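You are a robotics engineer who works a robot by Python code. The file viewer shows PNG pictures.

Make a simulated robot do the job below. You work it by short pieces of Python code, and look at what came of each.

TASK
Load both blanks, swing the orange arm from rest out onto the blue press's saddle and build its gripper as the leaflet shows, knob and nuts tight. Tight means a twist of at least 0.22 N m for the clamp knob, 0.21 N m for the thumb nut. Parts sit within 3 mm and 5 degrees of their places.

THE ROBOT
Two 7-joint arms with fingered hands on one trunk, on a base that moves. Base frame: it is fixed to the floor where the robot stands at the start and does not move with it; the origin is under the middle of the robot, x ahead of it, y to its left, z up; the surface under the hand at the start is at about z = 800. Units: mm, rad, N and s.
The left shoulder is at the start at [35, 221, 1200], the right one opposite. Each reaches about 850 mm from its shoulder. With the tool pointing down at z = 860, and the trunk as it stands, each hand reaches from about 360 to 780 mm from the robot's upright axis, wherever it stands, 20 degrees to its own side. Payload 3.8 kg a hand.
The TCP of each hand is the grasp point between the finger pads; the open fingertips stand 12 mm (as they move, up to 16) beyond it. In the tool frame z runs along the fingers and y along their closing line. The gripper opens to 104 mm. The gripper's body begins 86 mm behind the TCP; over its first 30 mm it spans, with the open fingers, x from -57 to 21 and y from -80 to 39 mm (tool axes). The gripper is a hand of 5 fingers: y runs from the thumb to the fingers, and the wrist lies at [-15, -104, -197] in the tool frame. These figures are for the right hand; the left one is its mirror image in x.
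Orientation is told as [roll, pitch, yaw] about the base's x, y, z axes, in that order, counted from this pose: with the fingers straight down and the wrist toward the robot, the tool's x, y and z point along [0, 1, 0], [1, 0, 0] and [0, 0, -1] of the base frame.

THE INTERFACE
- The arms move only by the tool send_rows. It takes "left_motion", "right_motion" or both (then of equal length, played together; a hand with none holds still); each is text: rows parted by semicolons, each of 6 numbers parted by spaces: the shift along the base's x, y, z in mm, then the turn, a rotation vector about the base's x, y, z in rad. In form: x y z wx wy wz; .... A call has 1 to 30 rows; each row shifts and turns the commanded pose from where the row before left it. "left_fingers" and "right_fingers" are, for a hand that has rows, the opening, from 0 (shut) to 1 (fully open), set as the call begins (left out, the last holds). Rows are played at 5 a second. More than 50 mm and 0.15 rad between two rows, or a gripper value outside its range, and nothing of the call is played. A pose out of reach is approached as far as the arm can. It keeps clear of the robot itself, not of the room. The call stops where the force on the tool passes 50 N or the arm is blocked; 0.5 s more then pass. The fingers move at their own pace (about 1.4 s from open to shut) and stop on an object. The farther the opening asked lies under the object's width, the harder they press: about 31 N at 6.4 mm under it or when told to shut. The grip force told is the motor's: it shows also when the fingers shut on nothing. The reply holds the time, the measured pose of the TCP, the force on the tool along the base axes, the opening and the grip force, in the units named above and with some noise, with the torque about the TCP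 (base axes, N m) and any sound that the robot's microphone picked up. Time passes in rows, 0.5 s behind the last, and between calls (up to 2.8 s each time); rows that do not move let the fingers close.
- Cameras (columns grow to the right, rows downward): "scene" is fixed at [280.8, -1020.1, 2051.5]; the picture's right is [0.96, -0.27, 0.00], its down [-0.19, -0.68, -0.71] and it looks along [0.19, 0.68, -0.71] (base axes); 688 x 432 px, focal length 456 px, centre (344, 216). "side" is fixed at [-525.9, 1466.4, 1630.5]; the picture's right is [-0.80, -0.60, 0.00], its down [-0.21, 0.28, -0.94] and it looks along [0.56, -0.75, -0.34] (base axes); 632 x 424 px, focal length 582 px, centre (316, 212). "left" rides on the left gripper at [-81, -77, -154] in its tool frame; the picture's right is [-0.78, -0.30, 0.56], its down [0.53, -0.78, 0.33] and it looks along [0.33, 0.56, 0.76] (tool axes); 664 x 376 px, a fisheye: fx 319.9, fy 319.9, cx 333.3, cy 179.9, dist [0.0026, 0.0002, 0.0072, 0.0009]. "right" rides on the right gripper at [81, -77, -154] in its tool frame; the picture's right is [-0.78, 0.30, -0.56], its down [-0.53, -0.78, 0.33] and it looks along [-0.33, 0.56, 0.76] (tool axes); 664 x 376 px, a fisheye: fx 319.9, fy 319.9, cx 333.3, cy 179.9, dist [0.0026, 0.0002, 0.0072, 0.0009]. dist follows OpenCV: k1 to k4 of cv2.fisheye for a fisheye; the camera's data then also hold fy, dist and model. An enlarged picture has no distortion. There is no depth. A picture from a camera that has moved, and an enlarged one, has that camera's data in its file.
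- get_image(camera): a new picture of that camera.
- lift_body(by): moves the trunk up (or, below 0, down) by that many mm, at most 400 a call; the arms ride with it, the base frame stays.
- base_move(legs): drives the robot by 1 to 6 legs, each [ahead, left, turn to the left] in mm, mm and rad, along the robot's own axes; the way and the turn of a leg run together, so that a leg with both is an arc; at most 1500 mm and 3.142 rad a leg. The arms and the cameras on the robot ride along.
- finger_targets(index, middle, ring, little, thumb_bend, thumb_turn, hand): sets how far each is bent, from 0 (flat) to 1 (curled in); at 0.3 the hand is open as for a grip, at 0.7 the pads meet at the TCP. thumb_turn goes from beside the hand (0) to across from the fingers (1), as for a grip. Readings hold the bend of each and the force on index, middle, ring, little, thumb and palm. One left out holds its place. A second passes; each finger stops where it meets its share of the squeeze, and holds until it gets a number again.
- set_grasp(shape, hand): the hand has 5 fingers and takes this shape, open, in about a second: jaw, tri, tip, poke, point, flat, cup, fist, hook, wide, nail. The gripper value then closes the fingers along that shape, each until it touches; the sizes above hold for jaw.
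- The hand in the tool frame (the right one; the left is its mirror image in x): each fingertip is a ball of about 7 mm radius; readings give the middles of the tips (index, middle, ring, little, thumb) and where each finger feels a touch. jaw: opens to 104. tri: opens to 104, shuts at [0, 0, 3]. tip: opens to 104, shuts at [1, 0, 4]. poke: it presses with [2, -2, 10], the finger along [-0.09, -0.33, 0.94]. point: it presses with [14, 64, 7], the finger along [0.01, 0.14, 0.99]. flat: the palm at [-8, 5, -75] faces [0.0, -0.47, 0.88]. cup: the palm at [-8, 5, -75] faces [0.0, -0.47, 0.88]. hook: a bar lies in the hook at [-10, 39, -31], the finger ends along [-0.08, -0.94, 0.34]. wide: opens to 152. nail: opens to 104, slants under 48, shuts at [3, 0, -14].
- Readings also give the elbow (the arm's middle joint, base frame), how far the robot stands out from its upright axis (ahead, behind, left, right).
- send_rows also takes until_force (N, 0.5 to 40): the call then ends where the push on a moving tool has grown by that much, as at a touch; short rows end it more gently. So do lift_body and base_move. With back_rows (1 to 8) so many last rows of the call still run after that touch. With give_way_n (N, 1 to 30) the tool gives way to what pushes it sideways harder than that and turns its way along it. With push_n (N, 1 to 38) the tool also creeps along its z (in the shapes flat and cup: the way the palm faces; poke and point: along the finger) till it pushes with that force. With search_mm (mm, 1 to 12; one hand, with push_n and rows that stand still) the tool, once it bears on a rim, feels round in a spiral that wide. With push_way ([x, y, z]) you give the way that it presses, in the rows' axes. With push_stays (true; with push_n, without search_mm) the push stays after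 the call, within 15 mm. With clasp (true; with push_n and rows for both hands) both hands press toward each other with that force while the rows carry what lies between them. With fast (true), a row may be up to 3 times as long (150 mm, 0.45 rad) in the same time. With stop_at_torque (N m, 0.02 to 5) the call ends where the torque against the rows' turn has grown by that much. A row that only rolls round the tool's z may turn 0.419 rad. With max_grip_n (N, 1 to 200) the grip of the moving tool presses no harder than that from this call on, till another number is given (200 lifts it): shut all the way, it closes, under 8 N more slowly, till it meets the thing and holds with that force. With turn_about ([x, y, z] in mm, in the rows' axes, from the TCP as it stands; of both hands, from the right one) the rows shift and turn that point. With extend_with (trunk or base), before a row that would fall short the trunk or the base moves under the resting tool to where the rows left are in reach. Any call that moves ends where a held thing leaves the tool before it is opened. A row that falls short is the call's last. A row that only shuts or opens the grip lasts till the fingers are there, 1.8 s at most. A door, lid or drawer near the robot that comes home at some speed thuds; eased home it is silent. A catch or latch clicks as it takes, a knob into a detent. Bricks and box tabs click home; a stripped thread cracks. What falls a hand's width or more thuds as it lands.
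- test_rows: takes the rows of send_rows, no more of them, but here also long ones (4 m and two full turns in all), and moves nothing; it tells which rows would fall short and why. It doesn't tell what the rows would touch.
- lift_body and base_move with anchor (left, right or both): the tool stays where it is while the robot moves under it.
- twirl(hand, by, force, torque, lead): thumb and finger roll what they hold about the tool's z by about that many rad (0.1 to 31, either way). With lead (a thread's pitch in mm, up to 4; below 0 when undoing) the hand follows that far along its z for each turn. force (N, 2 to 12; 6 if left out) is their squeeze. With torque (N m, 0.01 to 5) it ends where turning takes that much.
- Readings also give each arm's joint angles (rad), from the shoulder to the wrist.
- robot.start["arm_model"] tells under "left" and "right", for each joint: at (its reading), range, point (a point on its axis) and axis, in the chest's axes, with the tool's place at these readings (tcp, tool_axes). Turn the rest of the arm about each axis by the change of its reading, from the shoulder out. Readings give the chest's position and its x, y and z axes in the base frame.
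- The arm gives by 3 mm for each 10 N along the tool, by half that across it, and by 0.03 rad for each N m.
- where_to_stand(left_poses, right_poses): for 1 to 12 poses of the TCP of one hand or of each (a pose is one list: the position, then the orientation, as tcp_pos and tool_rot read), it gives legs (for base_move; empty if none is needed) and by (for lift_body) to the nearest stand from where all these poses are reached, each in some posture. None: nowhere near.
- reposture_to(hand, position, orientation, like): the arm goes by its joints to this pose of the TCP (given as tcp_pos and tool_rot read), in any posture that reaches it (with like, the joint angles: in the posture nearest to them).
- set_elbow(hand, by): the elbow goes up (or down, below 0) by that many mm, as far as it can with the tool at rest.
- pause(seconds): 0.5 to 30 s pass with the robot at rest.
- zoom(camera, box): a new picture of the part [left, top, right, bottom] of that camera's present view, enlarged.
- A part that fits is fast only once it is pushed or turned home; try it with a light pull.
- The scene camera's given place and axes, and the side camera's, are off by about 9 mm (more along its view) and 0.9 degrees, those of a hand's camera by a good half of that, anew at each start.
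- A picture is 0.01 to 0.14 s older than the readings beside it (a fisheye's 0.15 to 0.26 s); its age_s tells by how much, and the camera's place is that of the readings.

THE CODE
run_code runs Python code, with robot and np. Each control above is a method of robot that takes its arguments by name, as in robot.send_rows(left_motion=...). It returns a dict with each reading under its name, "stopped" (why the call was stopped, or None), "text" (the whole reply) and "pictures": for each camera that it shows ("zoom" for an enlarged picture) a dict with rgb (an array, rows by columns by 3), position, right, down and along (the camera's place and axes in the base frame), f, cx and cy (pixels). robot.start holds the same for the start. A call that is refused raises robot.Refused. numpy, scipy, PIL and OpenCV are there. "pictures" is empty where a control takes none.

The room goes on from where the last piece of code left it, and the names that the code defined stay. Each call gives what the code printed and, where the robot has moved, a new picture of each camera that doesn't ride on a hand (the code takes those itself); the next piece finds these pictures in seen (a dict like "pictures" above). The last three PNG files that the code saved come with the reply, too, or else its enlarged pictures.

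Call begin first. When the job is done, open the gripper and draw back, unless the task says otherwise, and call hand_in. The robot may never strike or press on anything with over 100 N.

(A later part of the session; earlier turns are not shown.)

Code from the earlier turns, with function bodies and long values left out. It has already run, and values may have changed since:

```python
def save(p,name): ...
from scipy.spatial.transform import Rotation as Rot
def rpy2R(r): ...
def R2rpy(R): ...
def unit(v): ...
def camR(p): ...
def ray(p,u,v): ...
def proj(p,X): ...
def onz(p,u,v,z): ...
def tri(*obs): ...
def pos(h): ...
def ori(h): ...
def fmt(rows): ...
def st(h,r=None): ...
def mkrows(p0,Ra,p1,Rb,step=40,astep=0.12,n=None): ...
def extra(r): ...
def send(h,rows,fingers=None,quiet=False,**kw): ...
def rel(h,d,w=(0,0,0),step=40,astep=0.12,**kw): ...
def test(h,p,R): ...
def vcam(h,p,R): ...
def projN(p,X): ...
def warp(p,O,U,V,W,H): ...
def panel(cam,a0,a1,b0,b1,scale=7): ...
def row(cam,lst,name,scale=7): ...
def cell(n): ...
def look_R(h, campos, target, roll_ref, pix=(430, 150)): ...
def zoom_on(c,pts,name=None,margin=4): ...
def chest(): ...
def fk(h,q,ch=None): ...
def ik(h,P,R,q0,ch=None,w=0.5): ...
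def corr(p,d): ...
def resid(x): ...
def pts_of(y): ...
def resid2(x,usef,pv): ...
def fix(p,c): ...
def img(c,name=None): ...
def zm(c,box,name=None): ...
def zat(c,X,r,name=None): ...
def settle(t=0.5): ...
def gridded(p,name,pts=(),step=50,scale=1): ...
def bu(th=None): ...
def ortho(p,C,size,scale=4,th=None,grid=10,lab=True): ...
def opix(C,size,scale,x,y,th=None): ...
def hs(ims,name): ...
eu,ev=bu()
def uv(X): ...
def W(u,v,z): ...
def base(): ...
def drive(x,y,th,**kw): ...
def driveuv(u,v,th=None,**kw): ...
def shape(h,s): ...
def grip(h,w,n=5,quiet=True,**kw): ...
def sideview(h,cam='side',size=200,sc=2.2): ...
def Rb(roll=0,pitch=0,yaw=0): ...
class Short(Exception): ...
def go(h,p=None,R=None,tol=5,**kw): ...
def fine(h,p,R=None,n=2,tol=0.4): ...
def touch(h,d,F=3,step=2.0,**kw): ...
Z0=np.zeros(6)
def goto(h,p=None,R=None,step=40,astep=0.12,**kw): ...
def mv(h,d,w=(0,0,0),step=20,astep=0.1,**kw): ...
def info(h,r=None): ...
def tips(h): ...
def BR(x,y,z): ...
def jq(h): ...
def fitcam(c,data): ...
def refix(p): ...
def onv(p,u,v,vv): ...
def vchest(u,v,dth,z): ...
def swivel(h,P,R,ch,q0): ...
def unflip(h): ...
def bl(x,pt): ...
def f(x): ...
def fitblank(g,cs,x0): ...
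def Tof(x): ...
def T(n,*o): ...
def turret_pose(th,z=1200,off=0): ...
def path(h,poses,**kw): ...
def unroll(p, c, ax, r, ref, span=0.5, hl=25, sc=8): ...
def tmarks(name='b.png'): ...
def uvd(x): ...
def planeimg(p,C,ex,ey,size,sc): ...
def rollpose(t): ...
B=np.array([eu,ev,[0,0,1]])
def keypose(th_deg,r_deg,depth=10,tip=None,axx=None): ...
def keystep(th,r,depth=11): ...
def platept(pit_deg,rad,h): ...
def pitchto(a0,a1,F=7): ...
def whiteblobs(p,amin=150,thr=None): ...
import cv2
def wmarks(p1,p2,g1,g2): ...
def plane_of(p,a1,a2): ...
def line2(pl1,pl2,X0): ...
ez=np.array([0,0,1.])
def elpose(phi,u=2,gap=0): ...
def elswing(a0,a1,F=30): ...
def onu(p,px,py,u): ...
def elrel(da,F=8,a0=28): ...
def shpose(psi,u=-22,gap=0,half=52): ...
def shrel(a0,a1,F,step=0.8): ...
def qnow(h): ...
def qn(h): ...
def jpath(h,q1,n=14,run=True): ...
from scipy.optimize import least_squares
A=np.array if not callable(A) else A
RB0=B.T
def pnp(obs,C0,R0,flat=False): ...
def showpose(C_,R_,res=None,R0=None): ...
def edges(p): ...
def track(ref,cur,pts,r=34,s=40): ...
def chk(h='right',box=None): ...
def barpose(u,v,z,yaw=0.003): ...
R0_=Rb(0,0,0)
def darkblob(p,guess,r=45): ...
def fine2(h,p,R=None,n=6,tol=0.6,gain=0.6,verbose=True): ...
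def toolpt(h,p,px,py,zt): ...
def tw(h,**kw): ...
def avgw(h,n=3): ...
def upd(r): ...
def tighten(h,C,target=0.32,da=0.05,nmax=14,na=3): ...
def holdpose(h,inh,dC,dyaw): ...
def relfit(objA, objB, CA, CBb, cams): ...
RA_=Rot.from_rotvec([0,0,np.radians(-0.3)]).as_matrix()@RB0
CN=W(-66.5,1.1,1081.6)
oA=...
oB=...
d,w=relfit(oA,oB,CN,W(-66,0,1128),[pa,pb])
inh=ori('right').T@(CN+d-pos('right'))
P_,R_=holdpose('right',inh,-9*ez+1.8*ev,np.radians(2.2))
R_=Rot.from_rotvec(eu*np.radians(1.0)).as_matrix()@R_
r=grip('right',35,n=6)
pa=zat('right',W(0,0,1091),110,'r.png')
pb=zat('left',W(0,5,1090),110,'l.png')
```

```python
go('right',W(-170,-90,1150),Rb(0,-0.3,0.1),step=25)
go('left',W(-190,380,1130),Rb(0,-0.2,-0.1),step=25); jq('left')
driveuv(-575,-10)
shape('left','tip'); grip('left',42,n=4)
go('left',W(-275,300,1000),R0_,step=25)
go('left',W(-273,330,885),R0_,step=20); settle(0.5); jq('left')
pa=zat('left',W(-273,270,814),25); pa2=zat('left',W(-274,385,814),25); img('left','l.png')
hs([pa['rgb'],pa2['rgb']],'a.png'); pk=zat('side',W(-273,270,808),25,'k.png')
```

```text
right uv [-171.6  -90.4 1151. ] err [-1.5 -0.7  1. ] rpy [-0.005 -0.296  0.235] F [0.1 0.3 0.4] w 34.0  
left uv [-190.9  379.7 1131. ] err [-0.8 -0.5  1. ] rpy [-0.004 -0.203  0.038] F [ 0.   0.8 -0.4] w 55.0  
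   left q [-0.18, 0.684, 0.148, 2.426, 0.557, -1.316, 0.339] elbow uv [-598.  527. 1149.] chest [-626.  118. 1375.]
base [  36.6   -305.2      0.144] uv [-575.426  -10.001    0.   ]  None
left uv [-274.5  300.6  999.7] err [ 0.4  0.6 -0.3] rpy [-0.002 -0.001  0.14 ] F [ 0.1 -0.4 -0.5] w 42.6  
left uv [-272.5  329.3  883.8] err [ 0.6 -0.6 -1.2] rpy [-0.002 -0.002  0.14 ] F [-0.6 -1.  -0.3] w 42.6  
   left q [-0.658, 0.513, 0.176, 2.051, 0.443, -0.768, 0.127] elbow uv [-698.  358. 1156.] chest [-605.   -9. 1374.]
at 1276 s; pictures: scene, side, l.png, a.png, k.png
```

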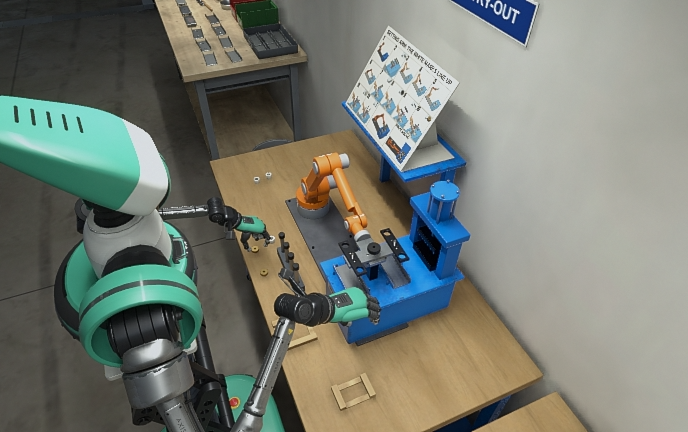

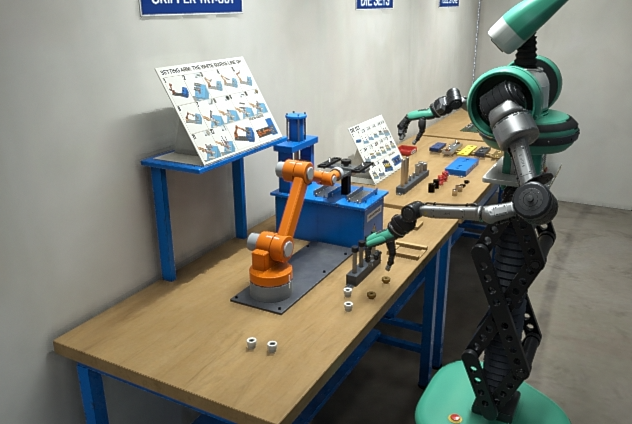

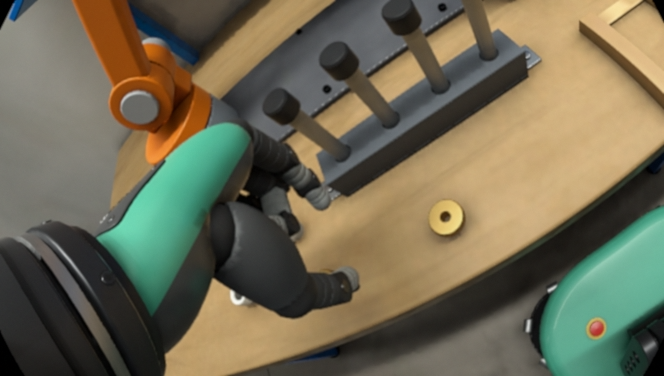

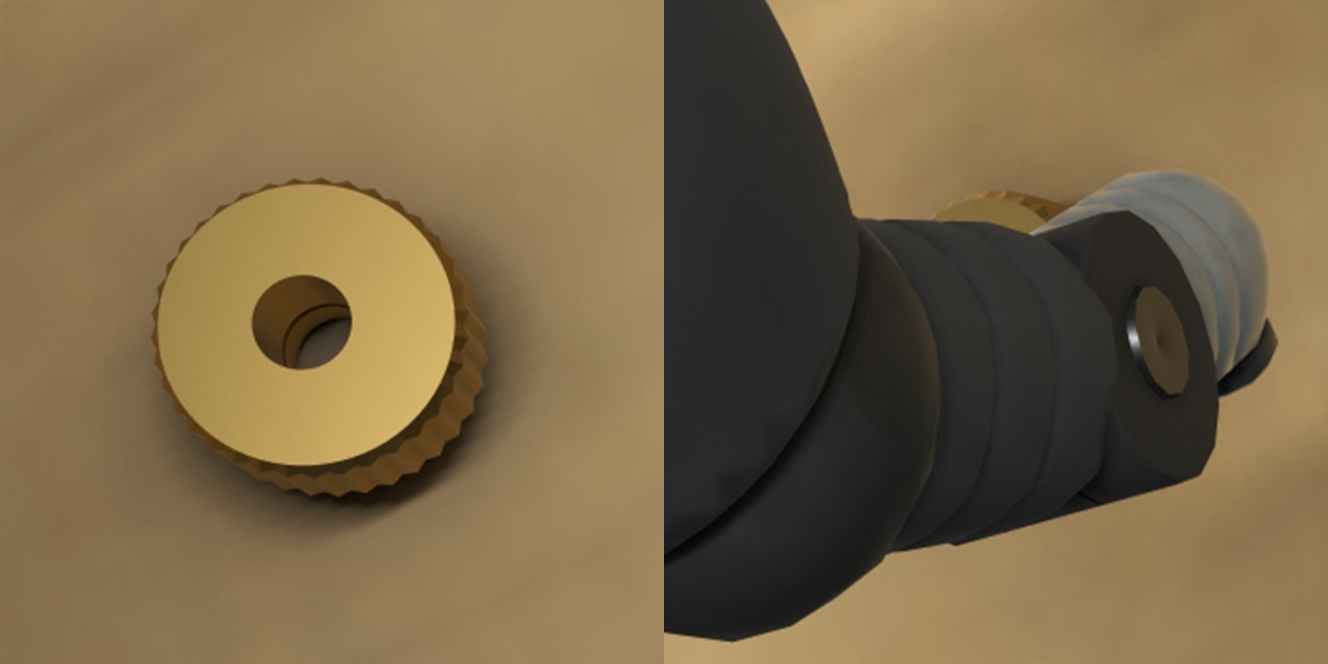

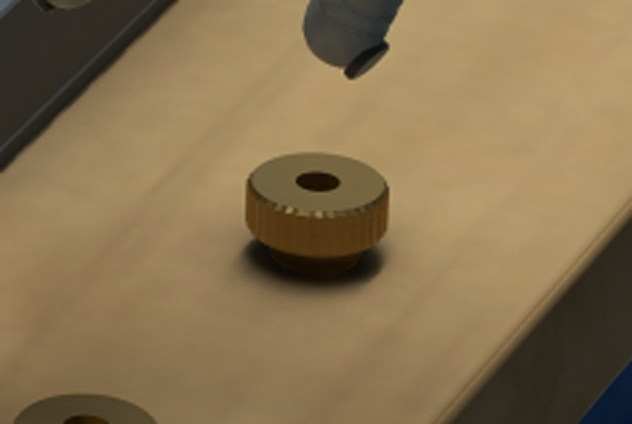

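```python
NZ=816.7
N2=onz(pa,301.5,322,NZ); print(uv(N2))
PG=N2+R0_@A([0,1.6,0]); PG[2]=815.5
go('left',PG+60*ez,R0_,step=15); go('left',PG+22*ez,R0_,step=8); settle(0.5)
BOXL=[255,170,405,320]
c=zm('left',BOXL,'a.png'); print(proj(c,N2),uv(pos('left')))
```

```text
[-273.598  270.784  816.7  ]
left uv [-271.1  269.4  875.5] err [ 1.1 -1.3  0. ] rpy [-0.002 -0.002  0.14 ] F [-0.4  0.9 -0.2] w 42.6  
left uv [-273.4  272.1  838. ] err [-1.6  1.1  0.5] rpy [0.002 0.007 0.14 ] F [-0.6 -0.2  0.1] w 42.6  
[413.013 290.705] [-273.136  272.581  837.9  ]
at 1280 s; pictures: scene, side, a.png
```

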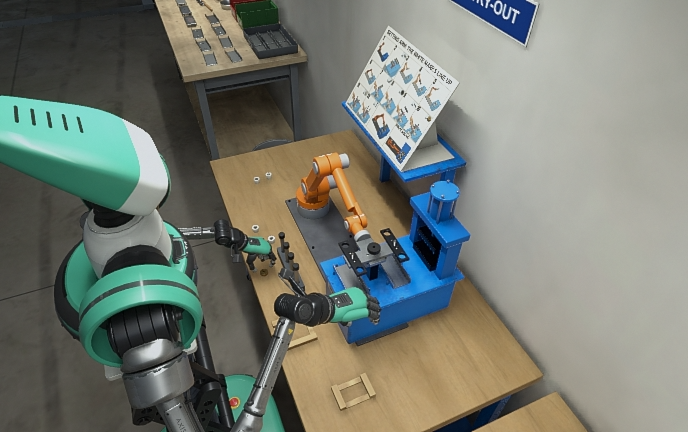

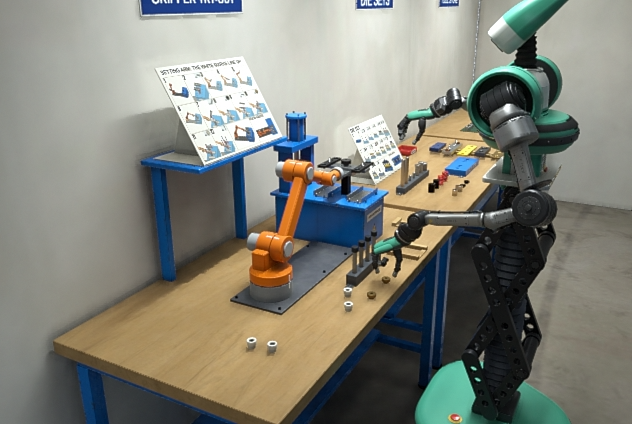

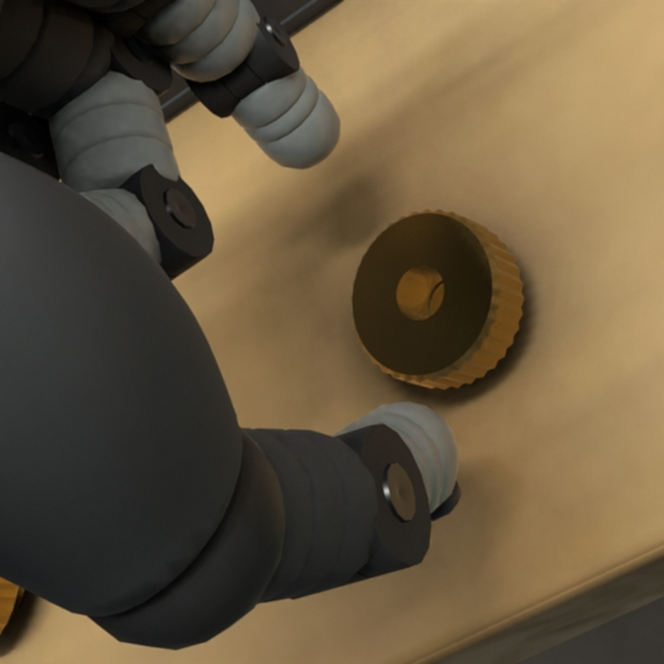

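```python
def centre_on(h,box,ref,pt,ztop,tgt,n=5,tolx=0.8,toly=1.3,tolz=0.9,r=36):
    X=onz(ref,*pt,ztop)
    for it in range(n):
        settle(0.5); c=zm(h,box); g=proj(c,X)
        e0,e1=edges(ref),edges(c); x,y=map(int,pt); t_=e0[y-r:y+r,x-r:x+r]; gx,gy=map(int,g); s_=28
        y0=max(0,gy-r-s_); x0=max(0,gx-r-s_); m=cv2.matchTemplate(e1[y0:gy+r+s_,x0:gx+r+s_],t_,cv2.TM_CCOEFF_NORMED); _,mx,_,l=cv2.minMaxLoc(m)
        q=(l[0]+x0+r+pt[0]-x,l[1]+y0+r+pt[1]-y)
        X=onz(c,*q,ztop); e=ori(h).T@(X-pos(h))-A(tgt); print('  centre',it,np.round(q,1),round(mx,2),e.round(1))
        if abs(e[0])<tolx and abs(e[1])<toly and abs(e[2])<tolz: break
        if it<n-1: send(h,[np.r_[ori(h)@e*0.75,0,0,0],Z0,Z0],quiet=True)
    return c,q
N2=onz(c,420,293.5,NZ); PG=N2+R0_@A([0,1.6,0]); PG[2]=816.0
touch('left',PG-pos('left'),F=3,step=2)
c1_,q=centre_on('left',BOXL,c,(420,293.5),NZ,(0,-1.6,-1.2))
grip('left',10,n=10,max_grip_n=6); info('left'); tips('left'); zpick=pos('left')[2]
mv('left',[0,0,12],step=4); settle(0.5); REF=zm('left',BOXL); hs([c1_['rgb'],REF['rgb']],'a.png'); print(track(c1_,REF,[q]))
pk=zat('side',pos('left'),35,'k.png')
```

```text
left touch uv [-272.3  269.9  815.2] F [ 0.1  1.  -0.6] M [-0.05  0.03 -0.01] ff [0.1, 0.1, 0.0, 0.1, 0.1, 0.1] None 
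  centre 0 [328.  282.5] 0.59 [ 1.3 -1.3 -0.2]
  centre 1 [331.  276.5] 0.59 [1.1 0.6 0.8]
  centre 2 [337.  276.5] 0.58 [0.5 2.2 0.9]
  centre 3 [337.  281.5] 0.57 [-1.3 -0.8  0.3]
  centre 4 [331.  281.5] 0.58 [-1.3 -0.2 -0.4]
left uv [-272.6  271.2  815. ] rpy [0.    0.004 0.139] F [0.8 0.1 0.3] M [-0.03  0.    0.03] w 24.0 g 6.4 ff [4.8, 0.0, 0.0, 0.1, 4.8, 0.0] 
  tips [[-1.2, 17.3, 3.8], [9.0, -1.8, -59.5], [24.9, -4.7, -65.6], [37.2, -5.9, -72.1], [-0.2, -18.8, 3.1]] touch [[0.0, 13.7, 3.6], None, None, None, [0.0, -13.5, 3.3]]
left uv [-273.9  269.9  827. ] rpy [0.003 0.006 0.139] F [ 0.01 -0.24 -0.6 ] M [0.01 0.   0.03] w 24.1 g 6.1 ff [4.7, 0.0, 0.1, 0.0, 4.9, 0.0] 
[(-2, -7, 0.71)]
at 1292 s; pictures: scene, side, a.png, k.png
```

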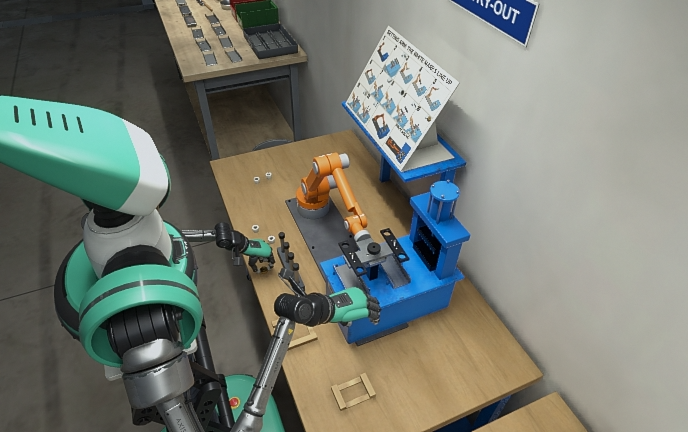

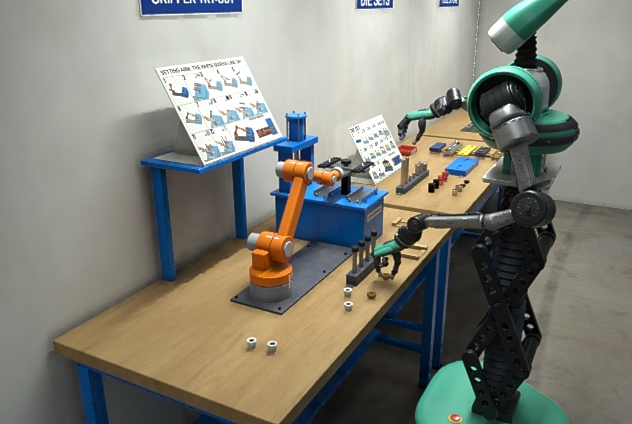

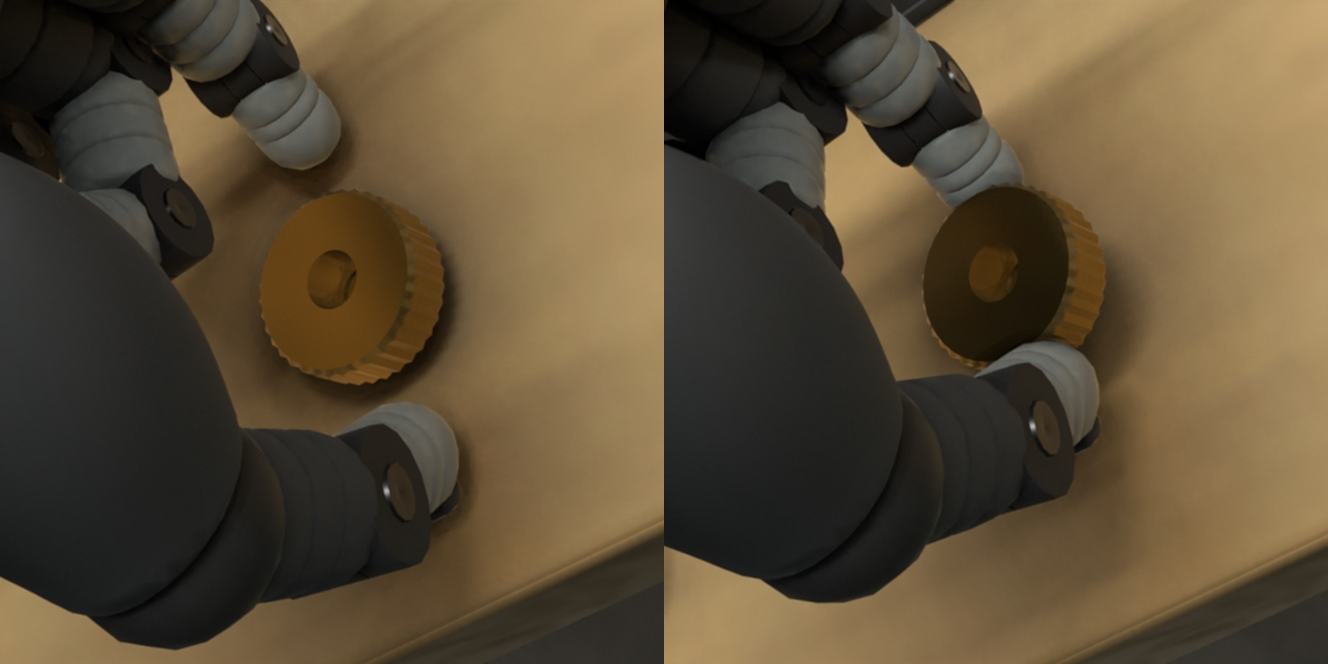

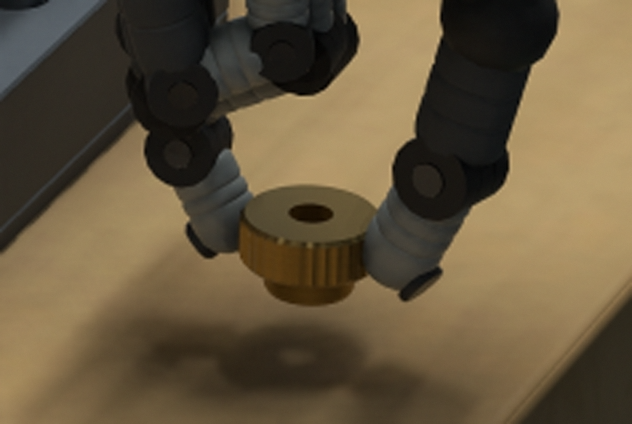

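```python
HP=[(329,274)]; ok=True
RK=Rb(0,0,-0.75)
for P_,R_ in ((W(-275,270,960),R0_),(W(-220,230,1080),Rb(0,0,-0.25)),(W(-110,110,1140),Rb(0,0,-0.5)),(W(20,25,1142),Rb(0,0,-0.7)),(W(66,-1,1130),RK)):
    go('left',P_,R_,step=12); c,m=chk('left',BOXL)
    if m>9: ok=False; break
jq('left')
P_,R_=look_R('right',W(-95,-260,1150),W(65,0,1105),Rb(0.3,-0.8,0.5),pix=(200,200)); print(uv(P_),R2rpy(R_)); print(test('right',P_,R_)[:60])
if ok:
    go('right',P_,R_,step=20); jq('right'); settle(0.5)
    pb=zat('right',W(65,0,1112),32,'r.png'); pa=zm('left',BOXL,'l.png')
```

```text
left uv [-275.5  270.7  961.7] err [-0.6  0.6  1.7] rpy [-0.002 -0.003  0.139] F [ 0.  -0.1 -0.4] w 21.7  
   shift [(0, -1, 0.67)] ff [4.9, 0.0, 0.0, 0.0, 4.8, 0.0] w 21.7
left uv [-217.9  229.6 1079. ] err [ 2.1 -0.2 -1. ] rpy [ 0.006  0.002 -0.108] F [ 0.6 -0.4 -0.4] w 21.7  
   shift [(3, -2, 0.44)] ff [5.1, 0.1, 0.0, 0.1, 5.1, 0.1] w 21.7
left uv [-110.4  109.1 1141.9] err [-0.2 -1.   1.9] rpy [ 0.001  0.    -0.361] F [ 0.1  0.1 -1.1] w 21.9  
   shift [(2, -2, 0.69)] ff [5.3, 0.0, 0.0, 0.0, 5.3, 0.1] w 21.9
left uv [  20.1   26.7 1140.9] err [-0.1  1.7 -1.1] rpy [-0.001  0.001 -0.564] F [ 1.   0.5 -0.1] w 21.9  
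   shift [(2, -2, 0.75)] ff [5.4, 0.0, 0.0, 0.0, 5.3, 0.1] w 21.9
left uv [  65.    -0.9 1129.8] err [-1.  -0.  -0.2] rpy [-0.002 -0.004 -0.604] F [ 0.4  1.1 -0.2] w 21.9  
   shift [(1, -2, 0.75)] ff [5.3, 0.1, 0.0, 0.0, 5.3, 0.0] w 21.9
   left q [1.079, 0.052, -0.614, 0.935, 0.763, -1.236, -0.281] elbow uv [-298.  212. 1258.] chest [-604.   -9. 1373.]
[  62.614 -157.075 1122.245] [ 0.543 -1.007  0.664]
every row is in reach
right fingertips at the last pose, as 
right uv [  63.1 -157.1 1122.8] err [0.5 0.  0.6] rpy [ 0.541 -1.006  0.668] F [1.  0.4 0.4] w 34.0  
   right q [0.672, 0.323, -0.183, 0.843, 2.143, -1.052, -1.454] elbow uv [-371. -317. 1173.] chest [-605.  -10. 1371.]
at 1311 s; pictures: scene, side, r.png, l.png
```

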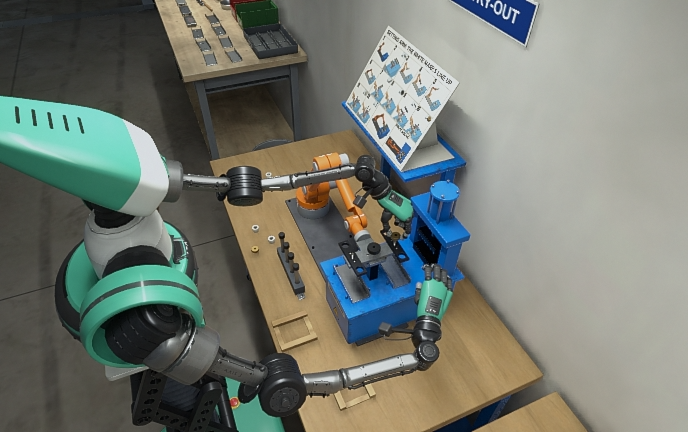

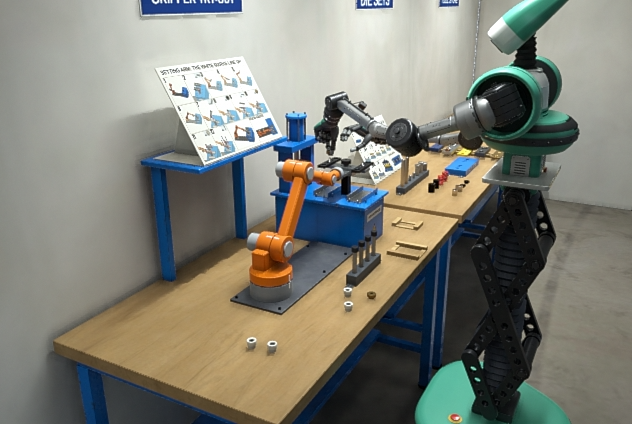

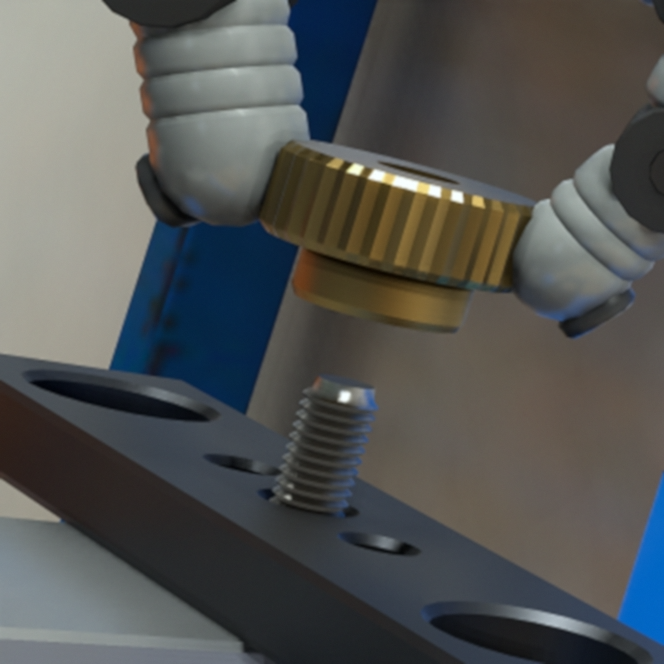

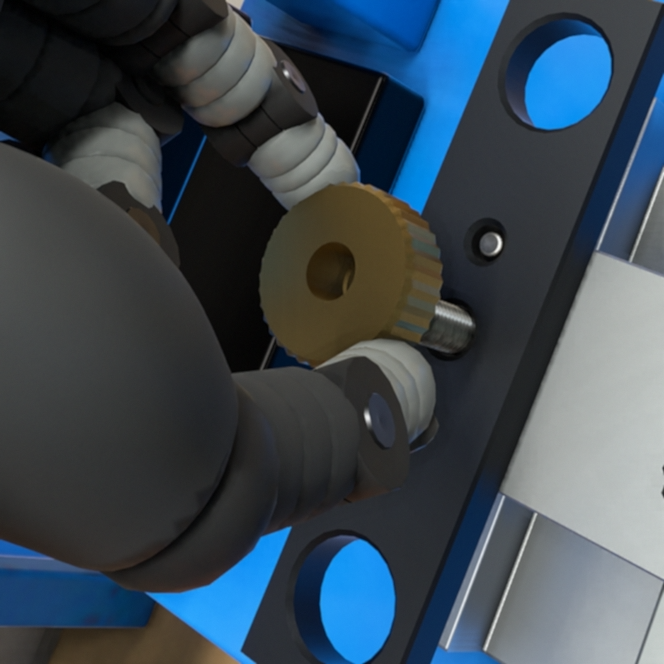

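```python
NT=T('nut top',(pb,418,172),(pa,331,271)); HC=T('centre hole',(pb,308,503),(pa,448,328)); HM=T('dowel hole',(pb,380,544),(pa,485,241))
d=((HC+HM+16*ev)/2)-NT; print('need',(B@d).round(1)); print('hub bottom pred',proj(pb,NT-16*ez),'obs 376,307','stud top pred',proj(pb,HC+14*ez),'obs 345,383')
d[2]=-6.5; mv('left',d,step=3); settle(0.5)
pb=zat('right',W(65,0,1106),28,'r.png'); pa=zm('left',BOXL,'l.png')
```

```text
nut top [  65.3   -1.4 1130.1] [0.8, 0.8]
centre hole [  66.1    0.7 1091.4] [0.5, 0.5]
dowel hole [  65.7  -15.4 1091.5] [0.7, 0.7]
need [  0.6   2.  -38.7]
hub bottom pred [366.762 312.151] obs 376,307 stud top pred [340.714 383.889] obs 345,383
left uv [  66.2   -1.  1122.5] rpy [-0.002 -0.004 -0.604] F [-0.35  0.07 -0.95] M [ 0.01 -0.07  0.  ] w 21.9 g 6.0 ff [5.3, 0.0, 0.1, 0.0, 5.3, 0.0]
at 1312 s; pictures: scene, side, r.png, l.png
```

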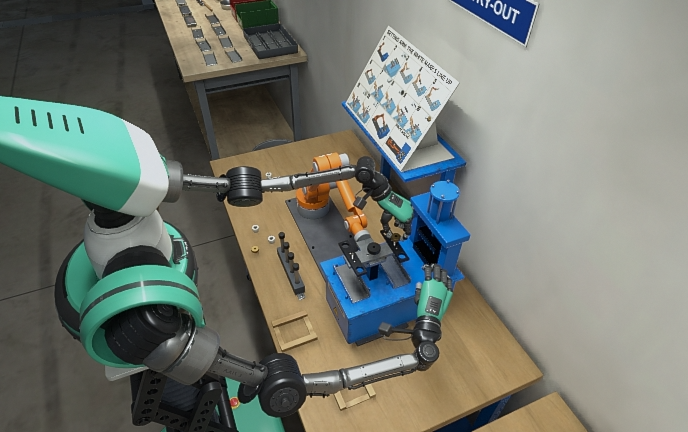

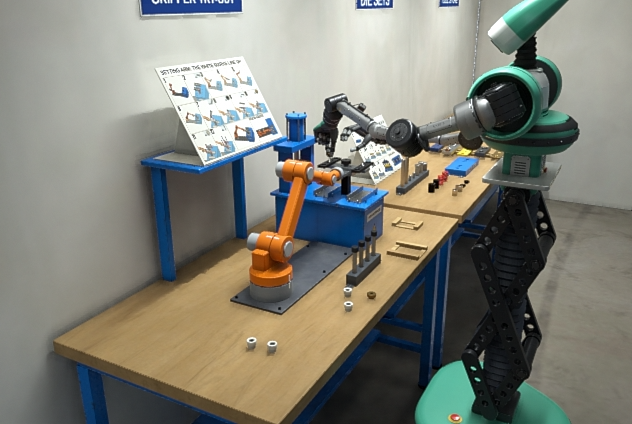

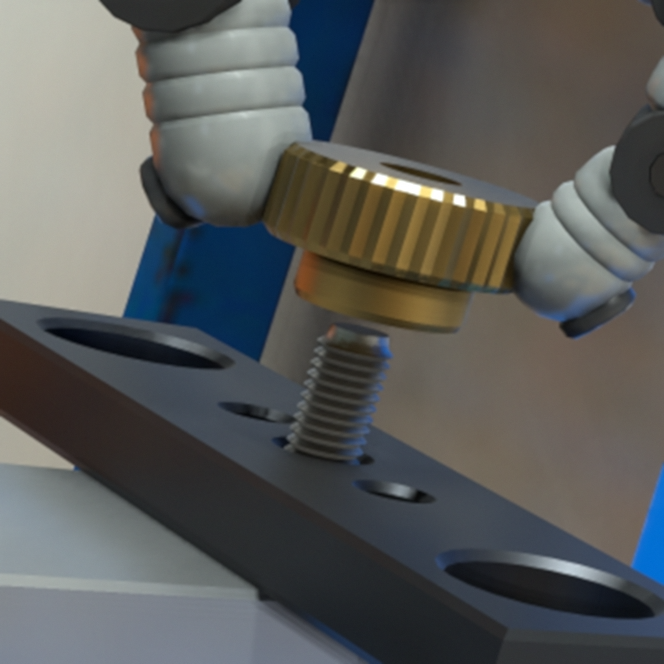

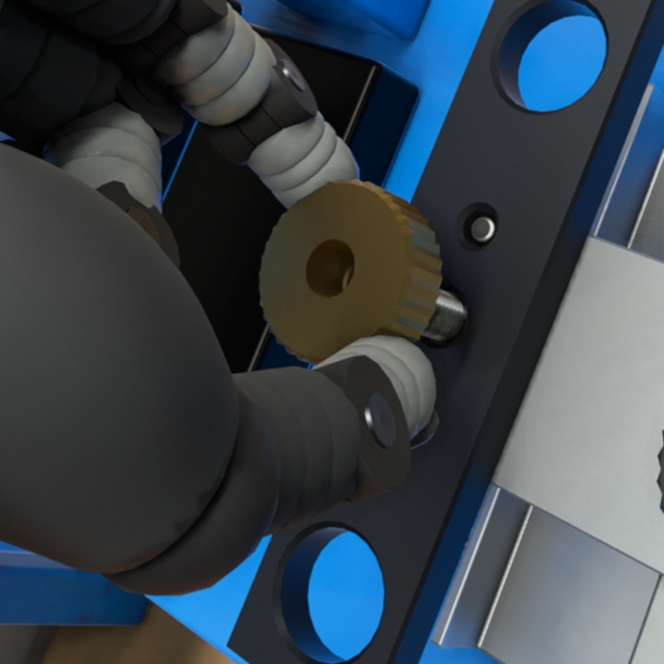

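```python
NT=T('nut top',(pb,420,173),(pa,330,268)); HC=T('centre hole',(pb,323,450),(pa,440,316)); HM=T('dowel hole',(pb,395,491),(pa,477,226))
d=((HC+HM+16*ev)/2)-NT; print('need',(B@d).round(1)); d[2]=0
rt=pb['right'].copy(); rt[2]=0; rt=unit(rt); print('lateral',d@rt)
d=d+rt*(-1.2-d@rt); print((B@d).round(1))
mv('left',d*1.0,step=1); settle(0.5)
pb=zat('right',W(65,0,1106),28,'r.png'); pa=zm('left',BOXL,'l.png')
```

```text
nut top [  67.1   -1.3 1124.5] [0.3, 0.3]
centre hole [  66.5   -0.5 1092. ] [0.3, 0.3]
dowel hole [  66.2  -16.5 1092.2] [0.2, 0.2]
need [ -0.7   0.8 -32.4]
lateral -1.089844324976144
[-0.8  0.9  0. ]
left uv [  66.6    1.2 1123. ] rpy [-0.002 -0.004 -0.604] F [-0.21 -0.26 -0.38] M [-0.01  0.02  0.  ] w 25.0 g 5.6 ff [5.0, 0.0, 0.1, 0.0, 5.1, 0.0]
at 1314 s; pictures: scene, side, r.png, l.png
```

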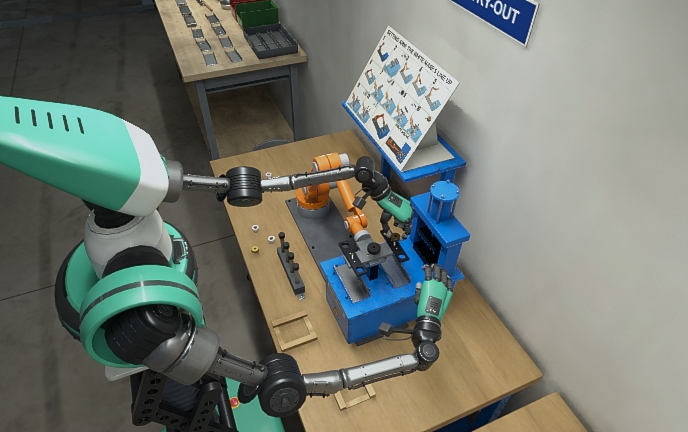

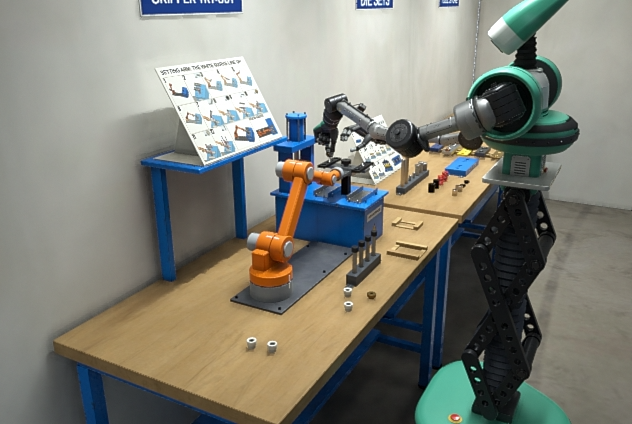

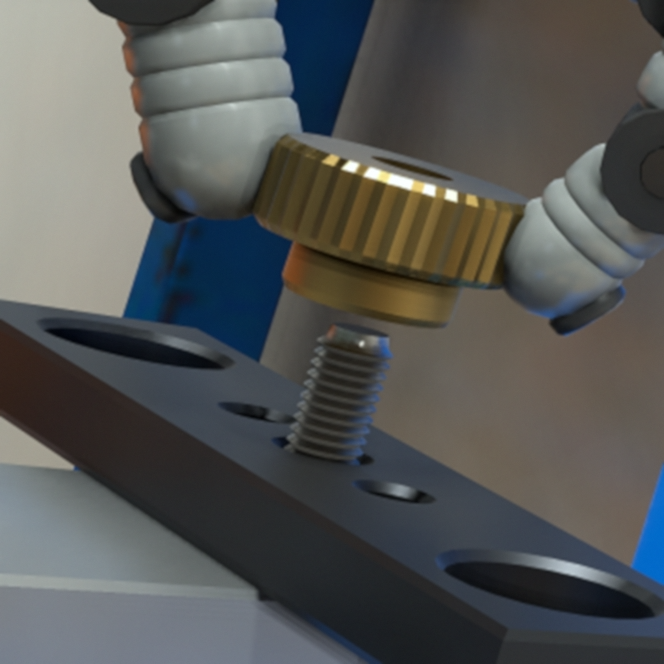

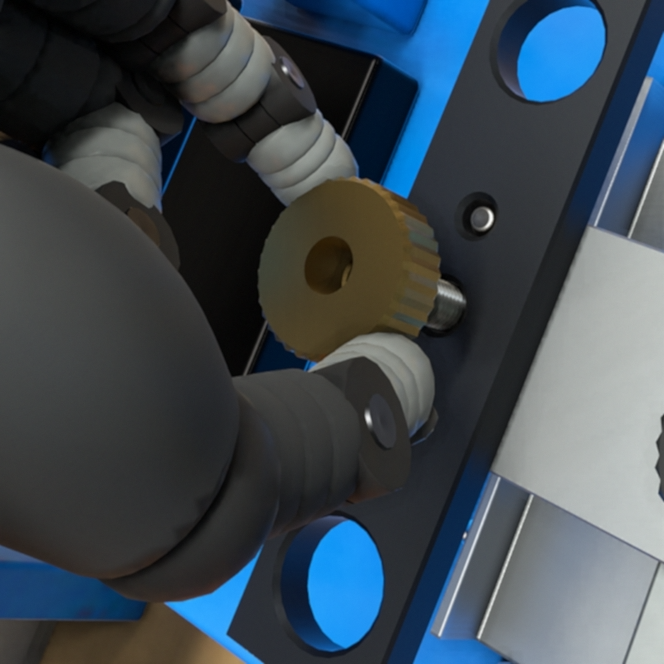

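```python
touch('left',-15*ez,F=2.5,step=0.7); settle(0.7); info('left')
pb=zat('right',W(65,0,1103),28,'r.png'); pa=zm('left',BOXL,'l.png')
```

```text
left touch uv [  66.2   -0.2 1111.4] F [ 1.3 -0.8 -0.3] M [ 0.01 -0.04  0.  ] ff [5.7, 0.0, 0.0, 0.1, 5.1, 0.0] stopped in row 20 (left hand): the force on the tool changed by as much as was asked; the commanded pose now lies on the row's line, as far along as the tool got stopped in row 20 (left hand): the force on the tool changed by as much as was asked; the commanded pose now lies on the row's line, as far along as the tool got
left uv [  66.3   -0.3 1111.4] rpy [-0.002 -0.004 -0.604] F [ 0.3 -0.4  0.1] M [ 0.01 -0.04  0.05] w 24.5 g 6.6 ff [5.5, 0.0, 0.0, 0.0, 5.2, 0.1]
at 1319 s; pictures: scene, side, r.png, l.png
```

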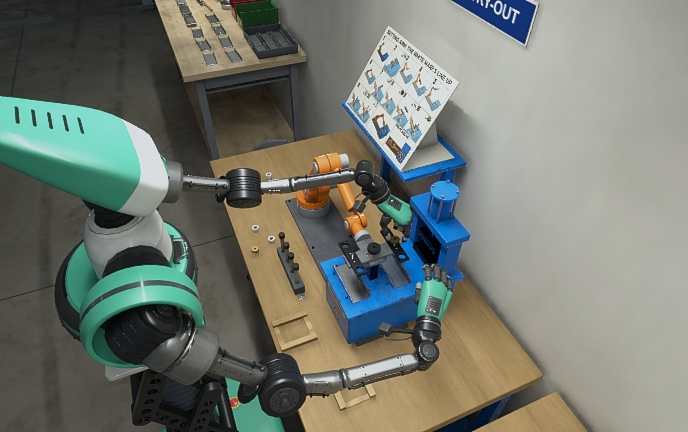

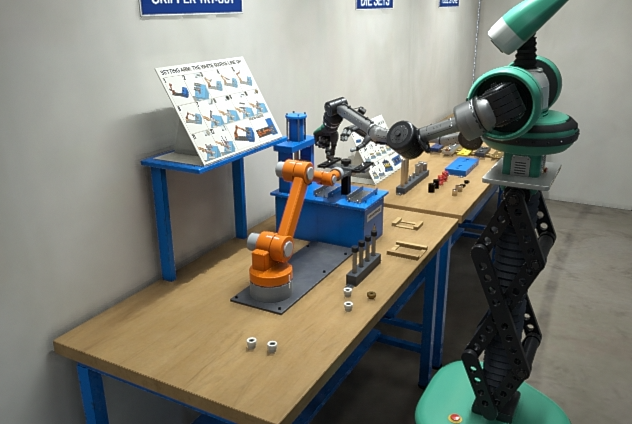

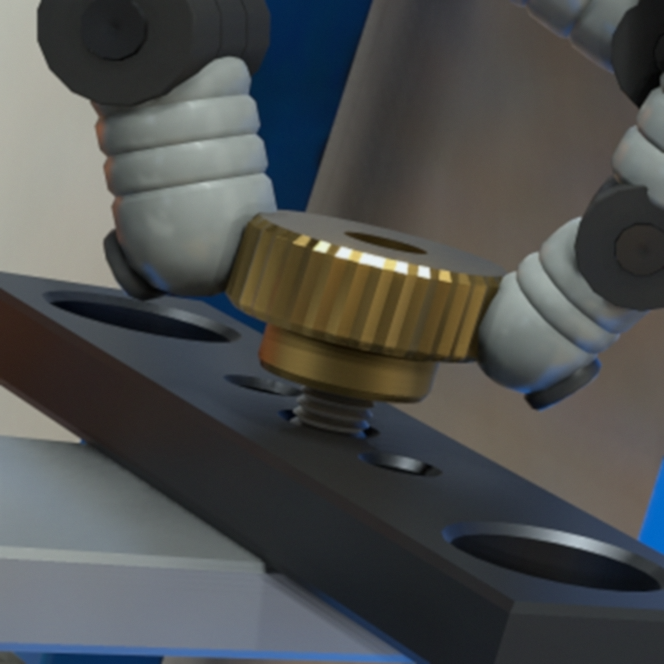

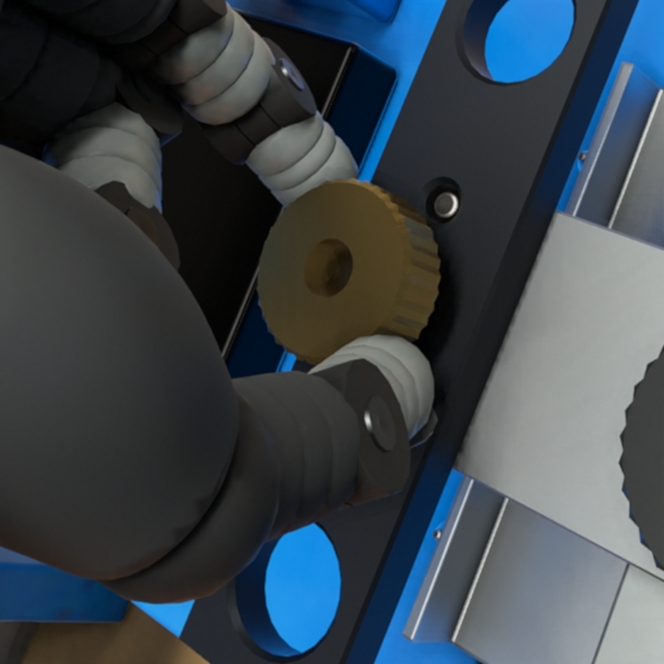

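```python
pb0=pb
r=tw('left',by=12.5,force=5,torque=0.12,lead=1.4); settle(0.5)
pb=zat('right',W(65,0,1103),28); hs([pb0['rgb'],pb['rgb']],'a.png')
```

```text
twirl: fingers rolled: 12.462 | strokes: 20 stopped: None
left uv [  65.1    1.  1107.2] rpy [-0.002 -0.004 -0.604] F [ 0.1 -0.6  0.4] M [0.02 0.01 0.04] w 32.8 g 0.1 ff [0.0, 0.1, 0.1, 0.0, 0.0, 0.0]
at 1360 s; pictures: scene, side, a.png
```

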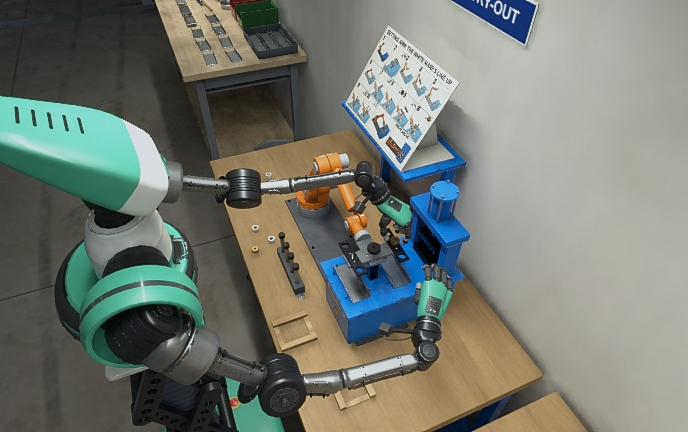

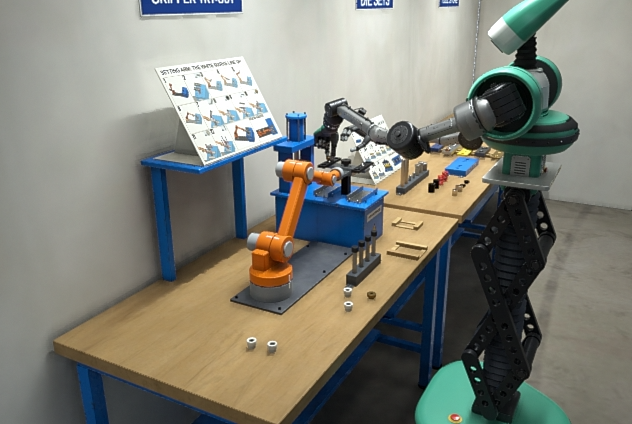

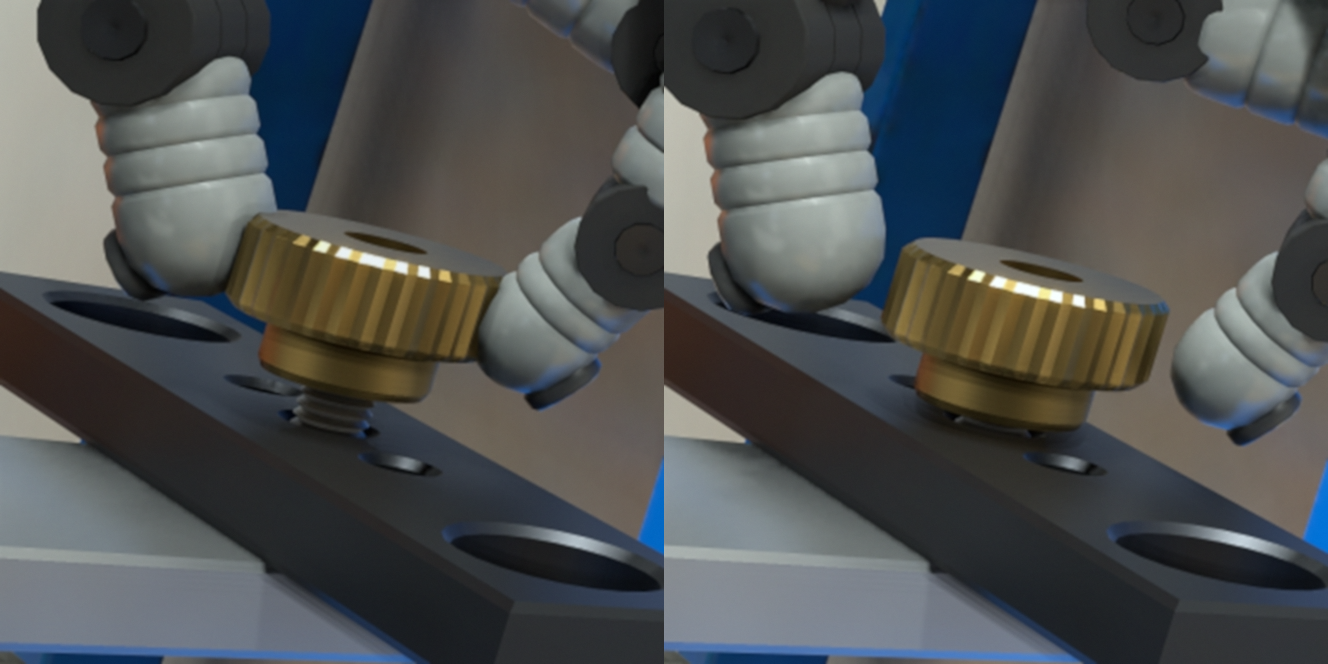

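```python
r=tw('left',by=12,force=6,torque=0.12,lead=1.4); settle(0.5)
pb=zat('right',W(65,0,1103),28,'r.png'); jq('left')
```

```text
twirl: fingers rolled: 9.32 | strokes: 14 | stopped: the twist at the wrist rose to the torque asked for stopped: the twist at the wrist rose to the torque asked for
left uv [  62.     0.8 1105.1] rpy [ 0.001 -0.005 -0.278] F [ 1.6 -0.3 -0.1] M [0.03 0.   0.  ] w 31.3 g 0.0 ff [1.6, 0.0, 0.1, 0.0, 0.1, 0.1] 
   left q [0.962, 0.04, -0.613, 1.077, 0.466, -1.237, 0.115] elbow uv [-311.  206. 1224.] chest [-604.   -9. 1372.]
at 1420 s; pictures: scene, side, r.png
```

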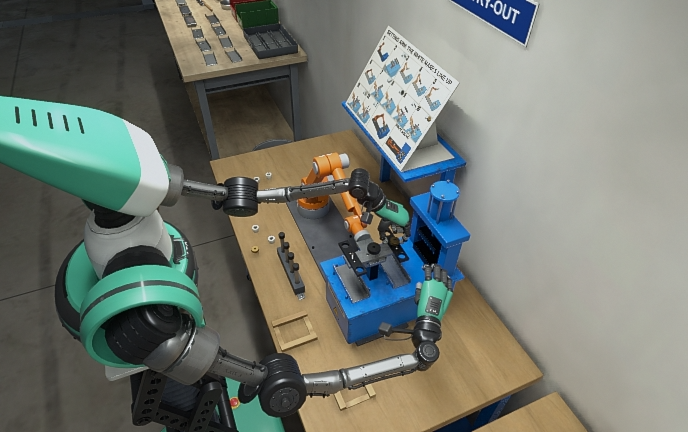

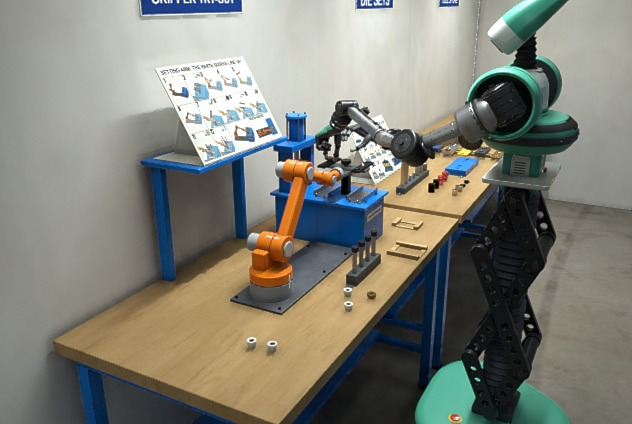

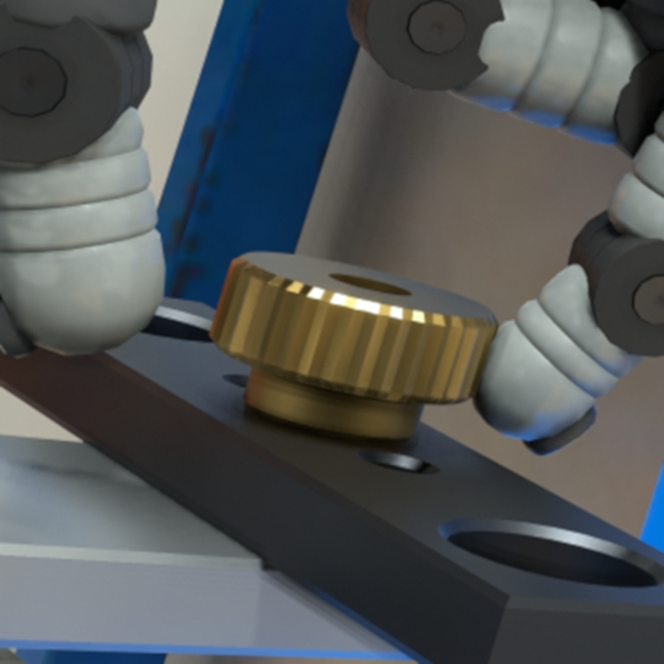

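```python
def tri_on(C,yaw=-0.45,w=44,ztcp=1106.5):
    grip('left',w,n=4); mv('left',[0,0,28],step=8)
    shape('left','tri'); grip('left',w,n=3)
    Rk=Rb(0,0,yaw); PT=A(C)-Rk@A([0,-0.8,0]); PT[2]=ztcp
    go('left',PT+22*ez,Rk,step=10); touch('left',PT-pos('left'),F=3,step=3); settle(0.5); fine2('left',PT,Rk,n=4,tol=0.9)
NF=W(65.8,0.4,1107.5)
tri_on(NF); settle(0.5)
pa=zm('left',BOXL,'l.png'); pb=zat('right',W(65,0,1103),36,'r.png'); print(proj(pa,NF))
```

```text
left uv [  62.     1.4 1133.2] rpy [ 0.001 -0.005 -0.278] F [-0.02  0.15  0.05] M [-0.03 -0.02  0.01] w 43.2 g 0.0 ff [0.0, 0.0, 0.0, 0.1, 0.1, 0.0] 
left uv [  66.    -1.3 1127.6] err [-0.4 -1.4 -0.9] rpy [ 0.001 -0.006 -0.308] F [-0.3  0.6 -0.3] w 43.7  
left touch uv [  66.     1.  1107.8] F [ 0.8 -1.5  0.1] M [ 0.   -0.03  0.  ] ff [0.1, 0.0, 0.1, 0.0, 0.1, 0.0] None 
left fine2 1 uv [  66.1   -0.  1107. ] err [-0.4 -0.1  0.5] [ 0.003  0.003 -0.005]
[331.932 269.618]
at 1430 s; pictures: scene, side, l.png, r.png
```

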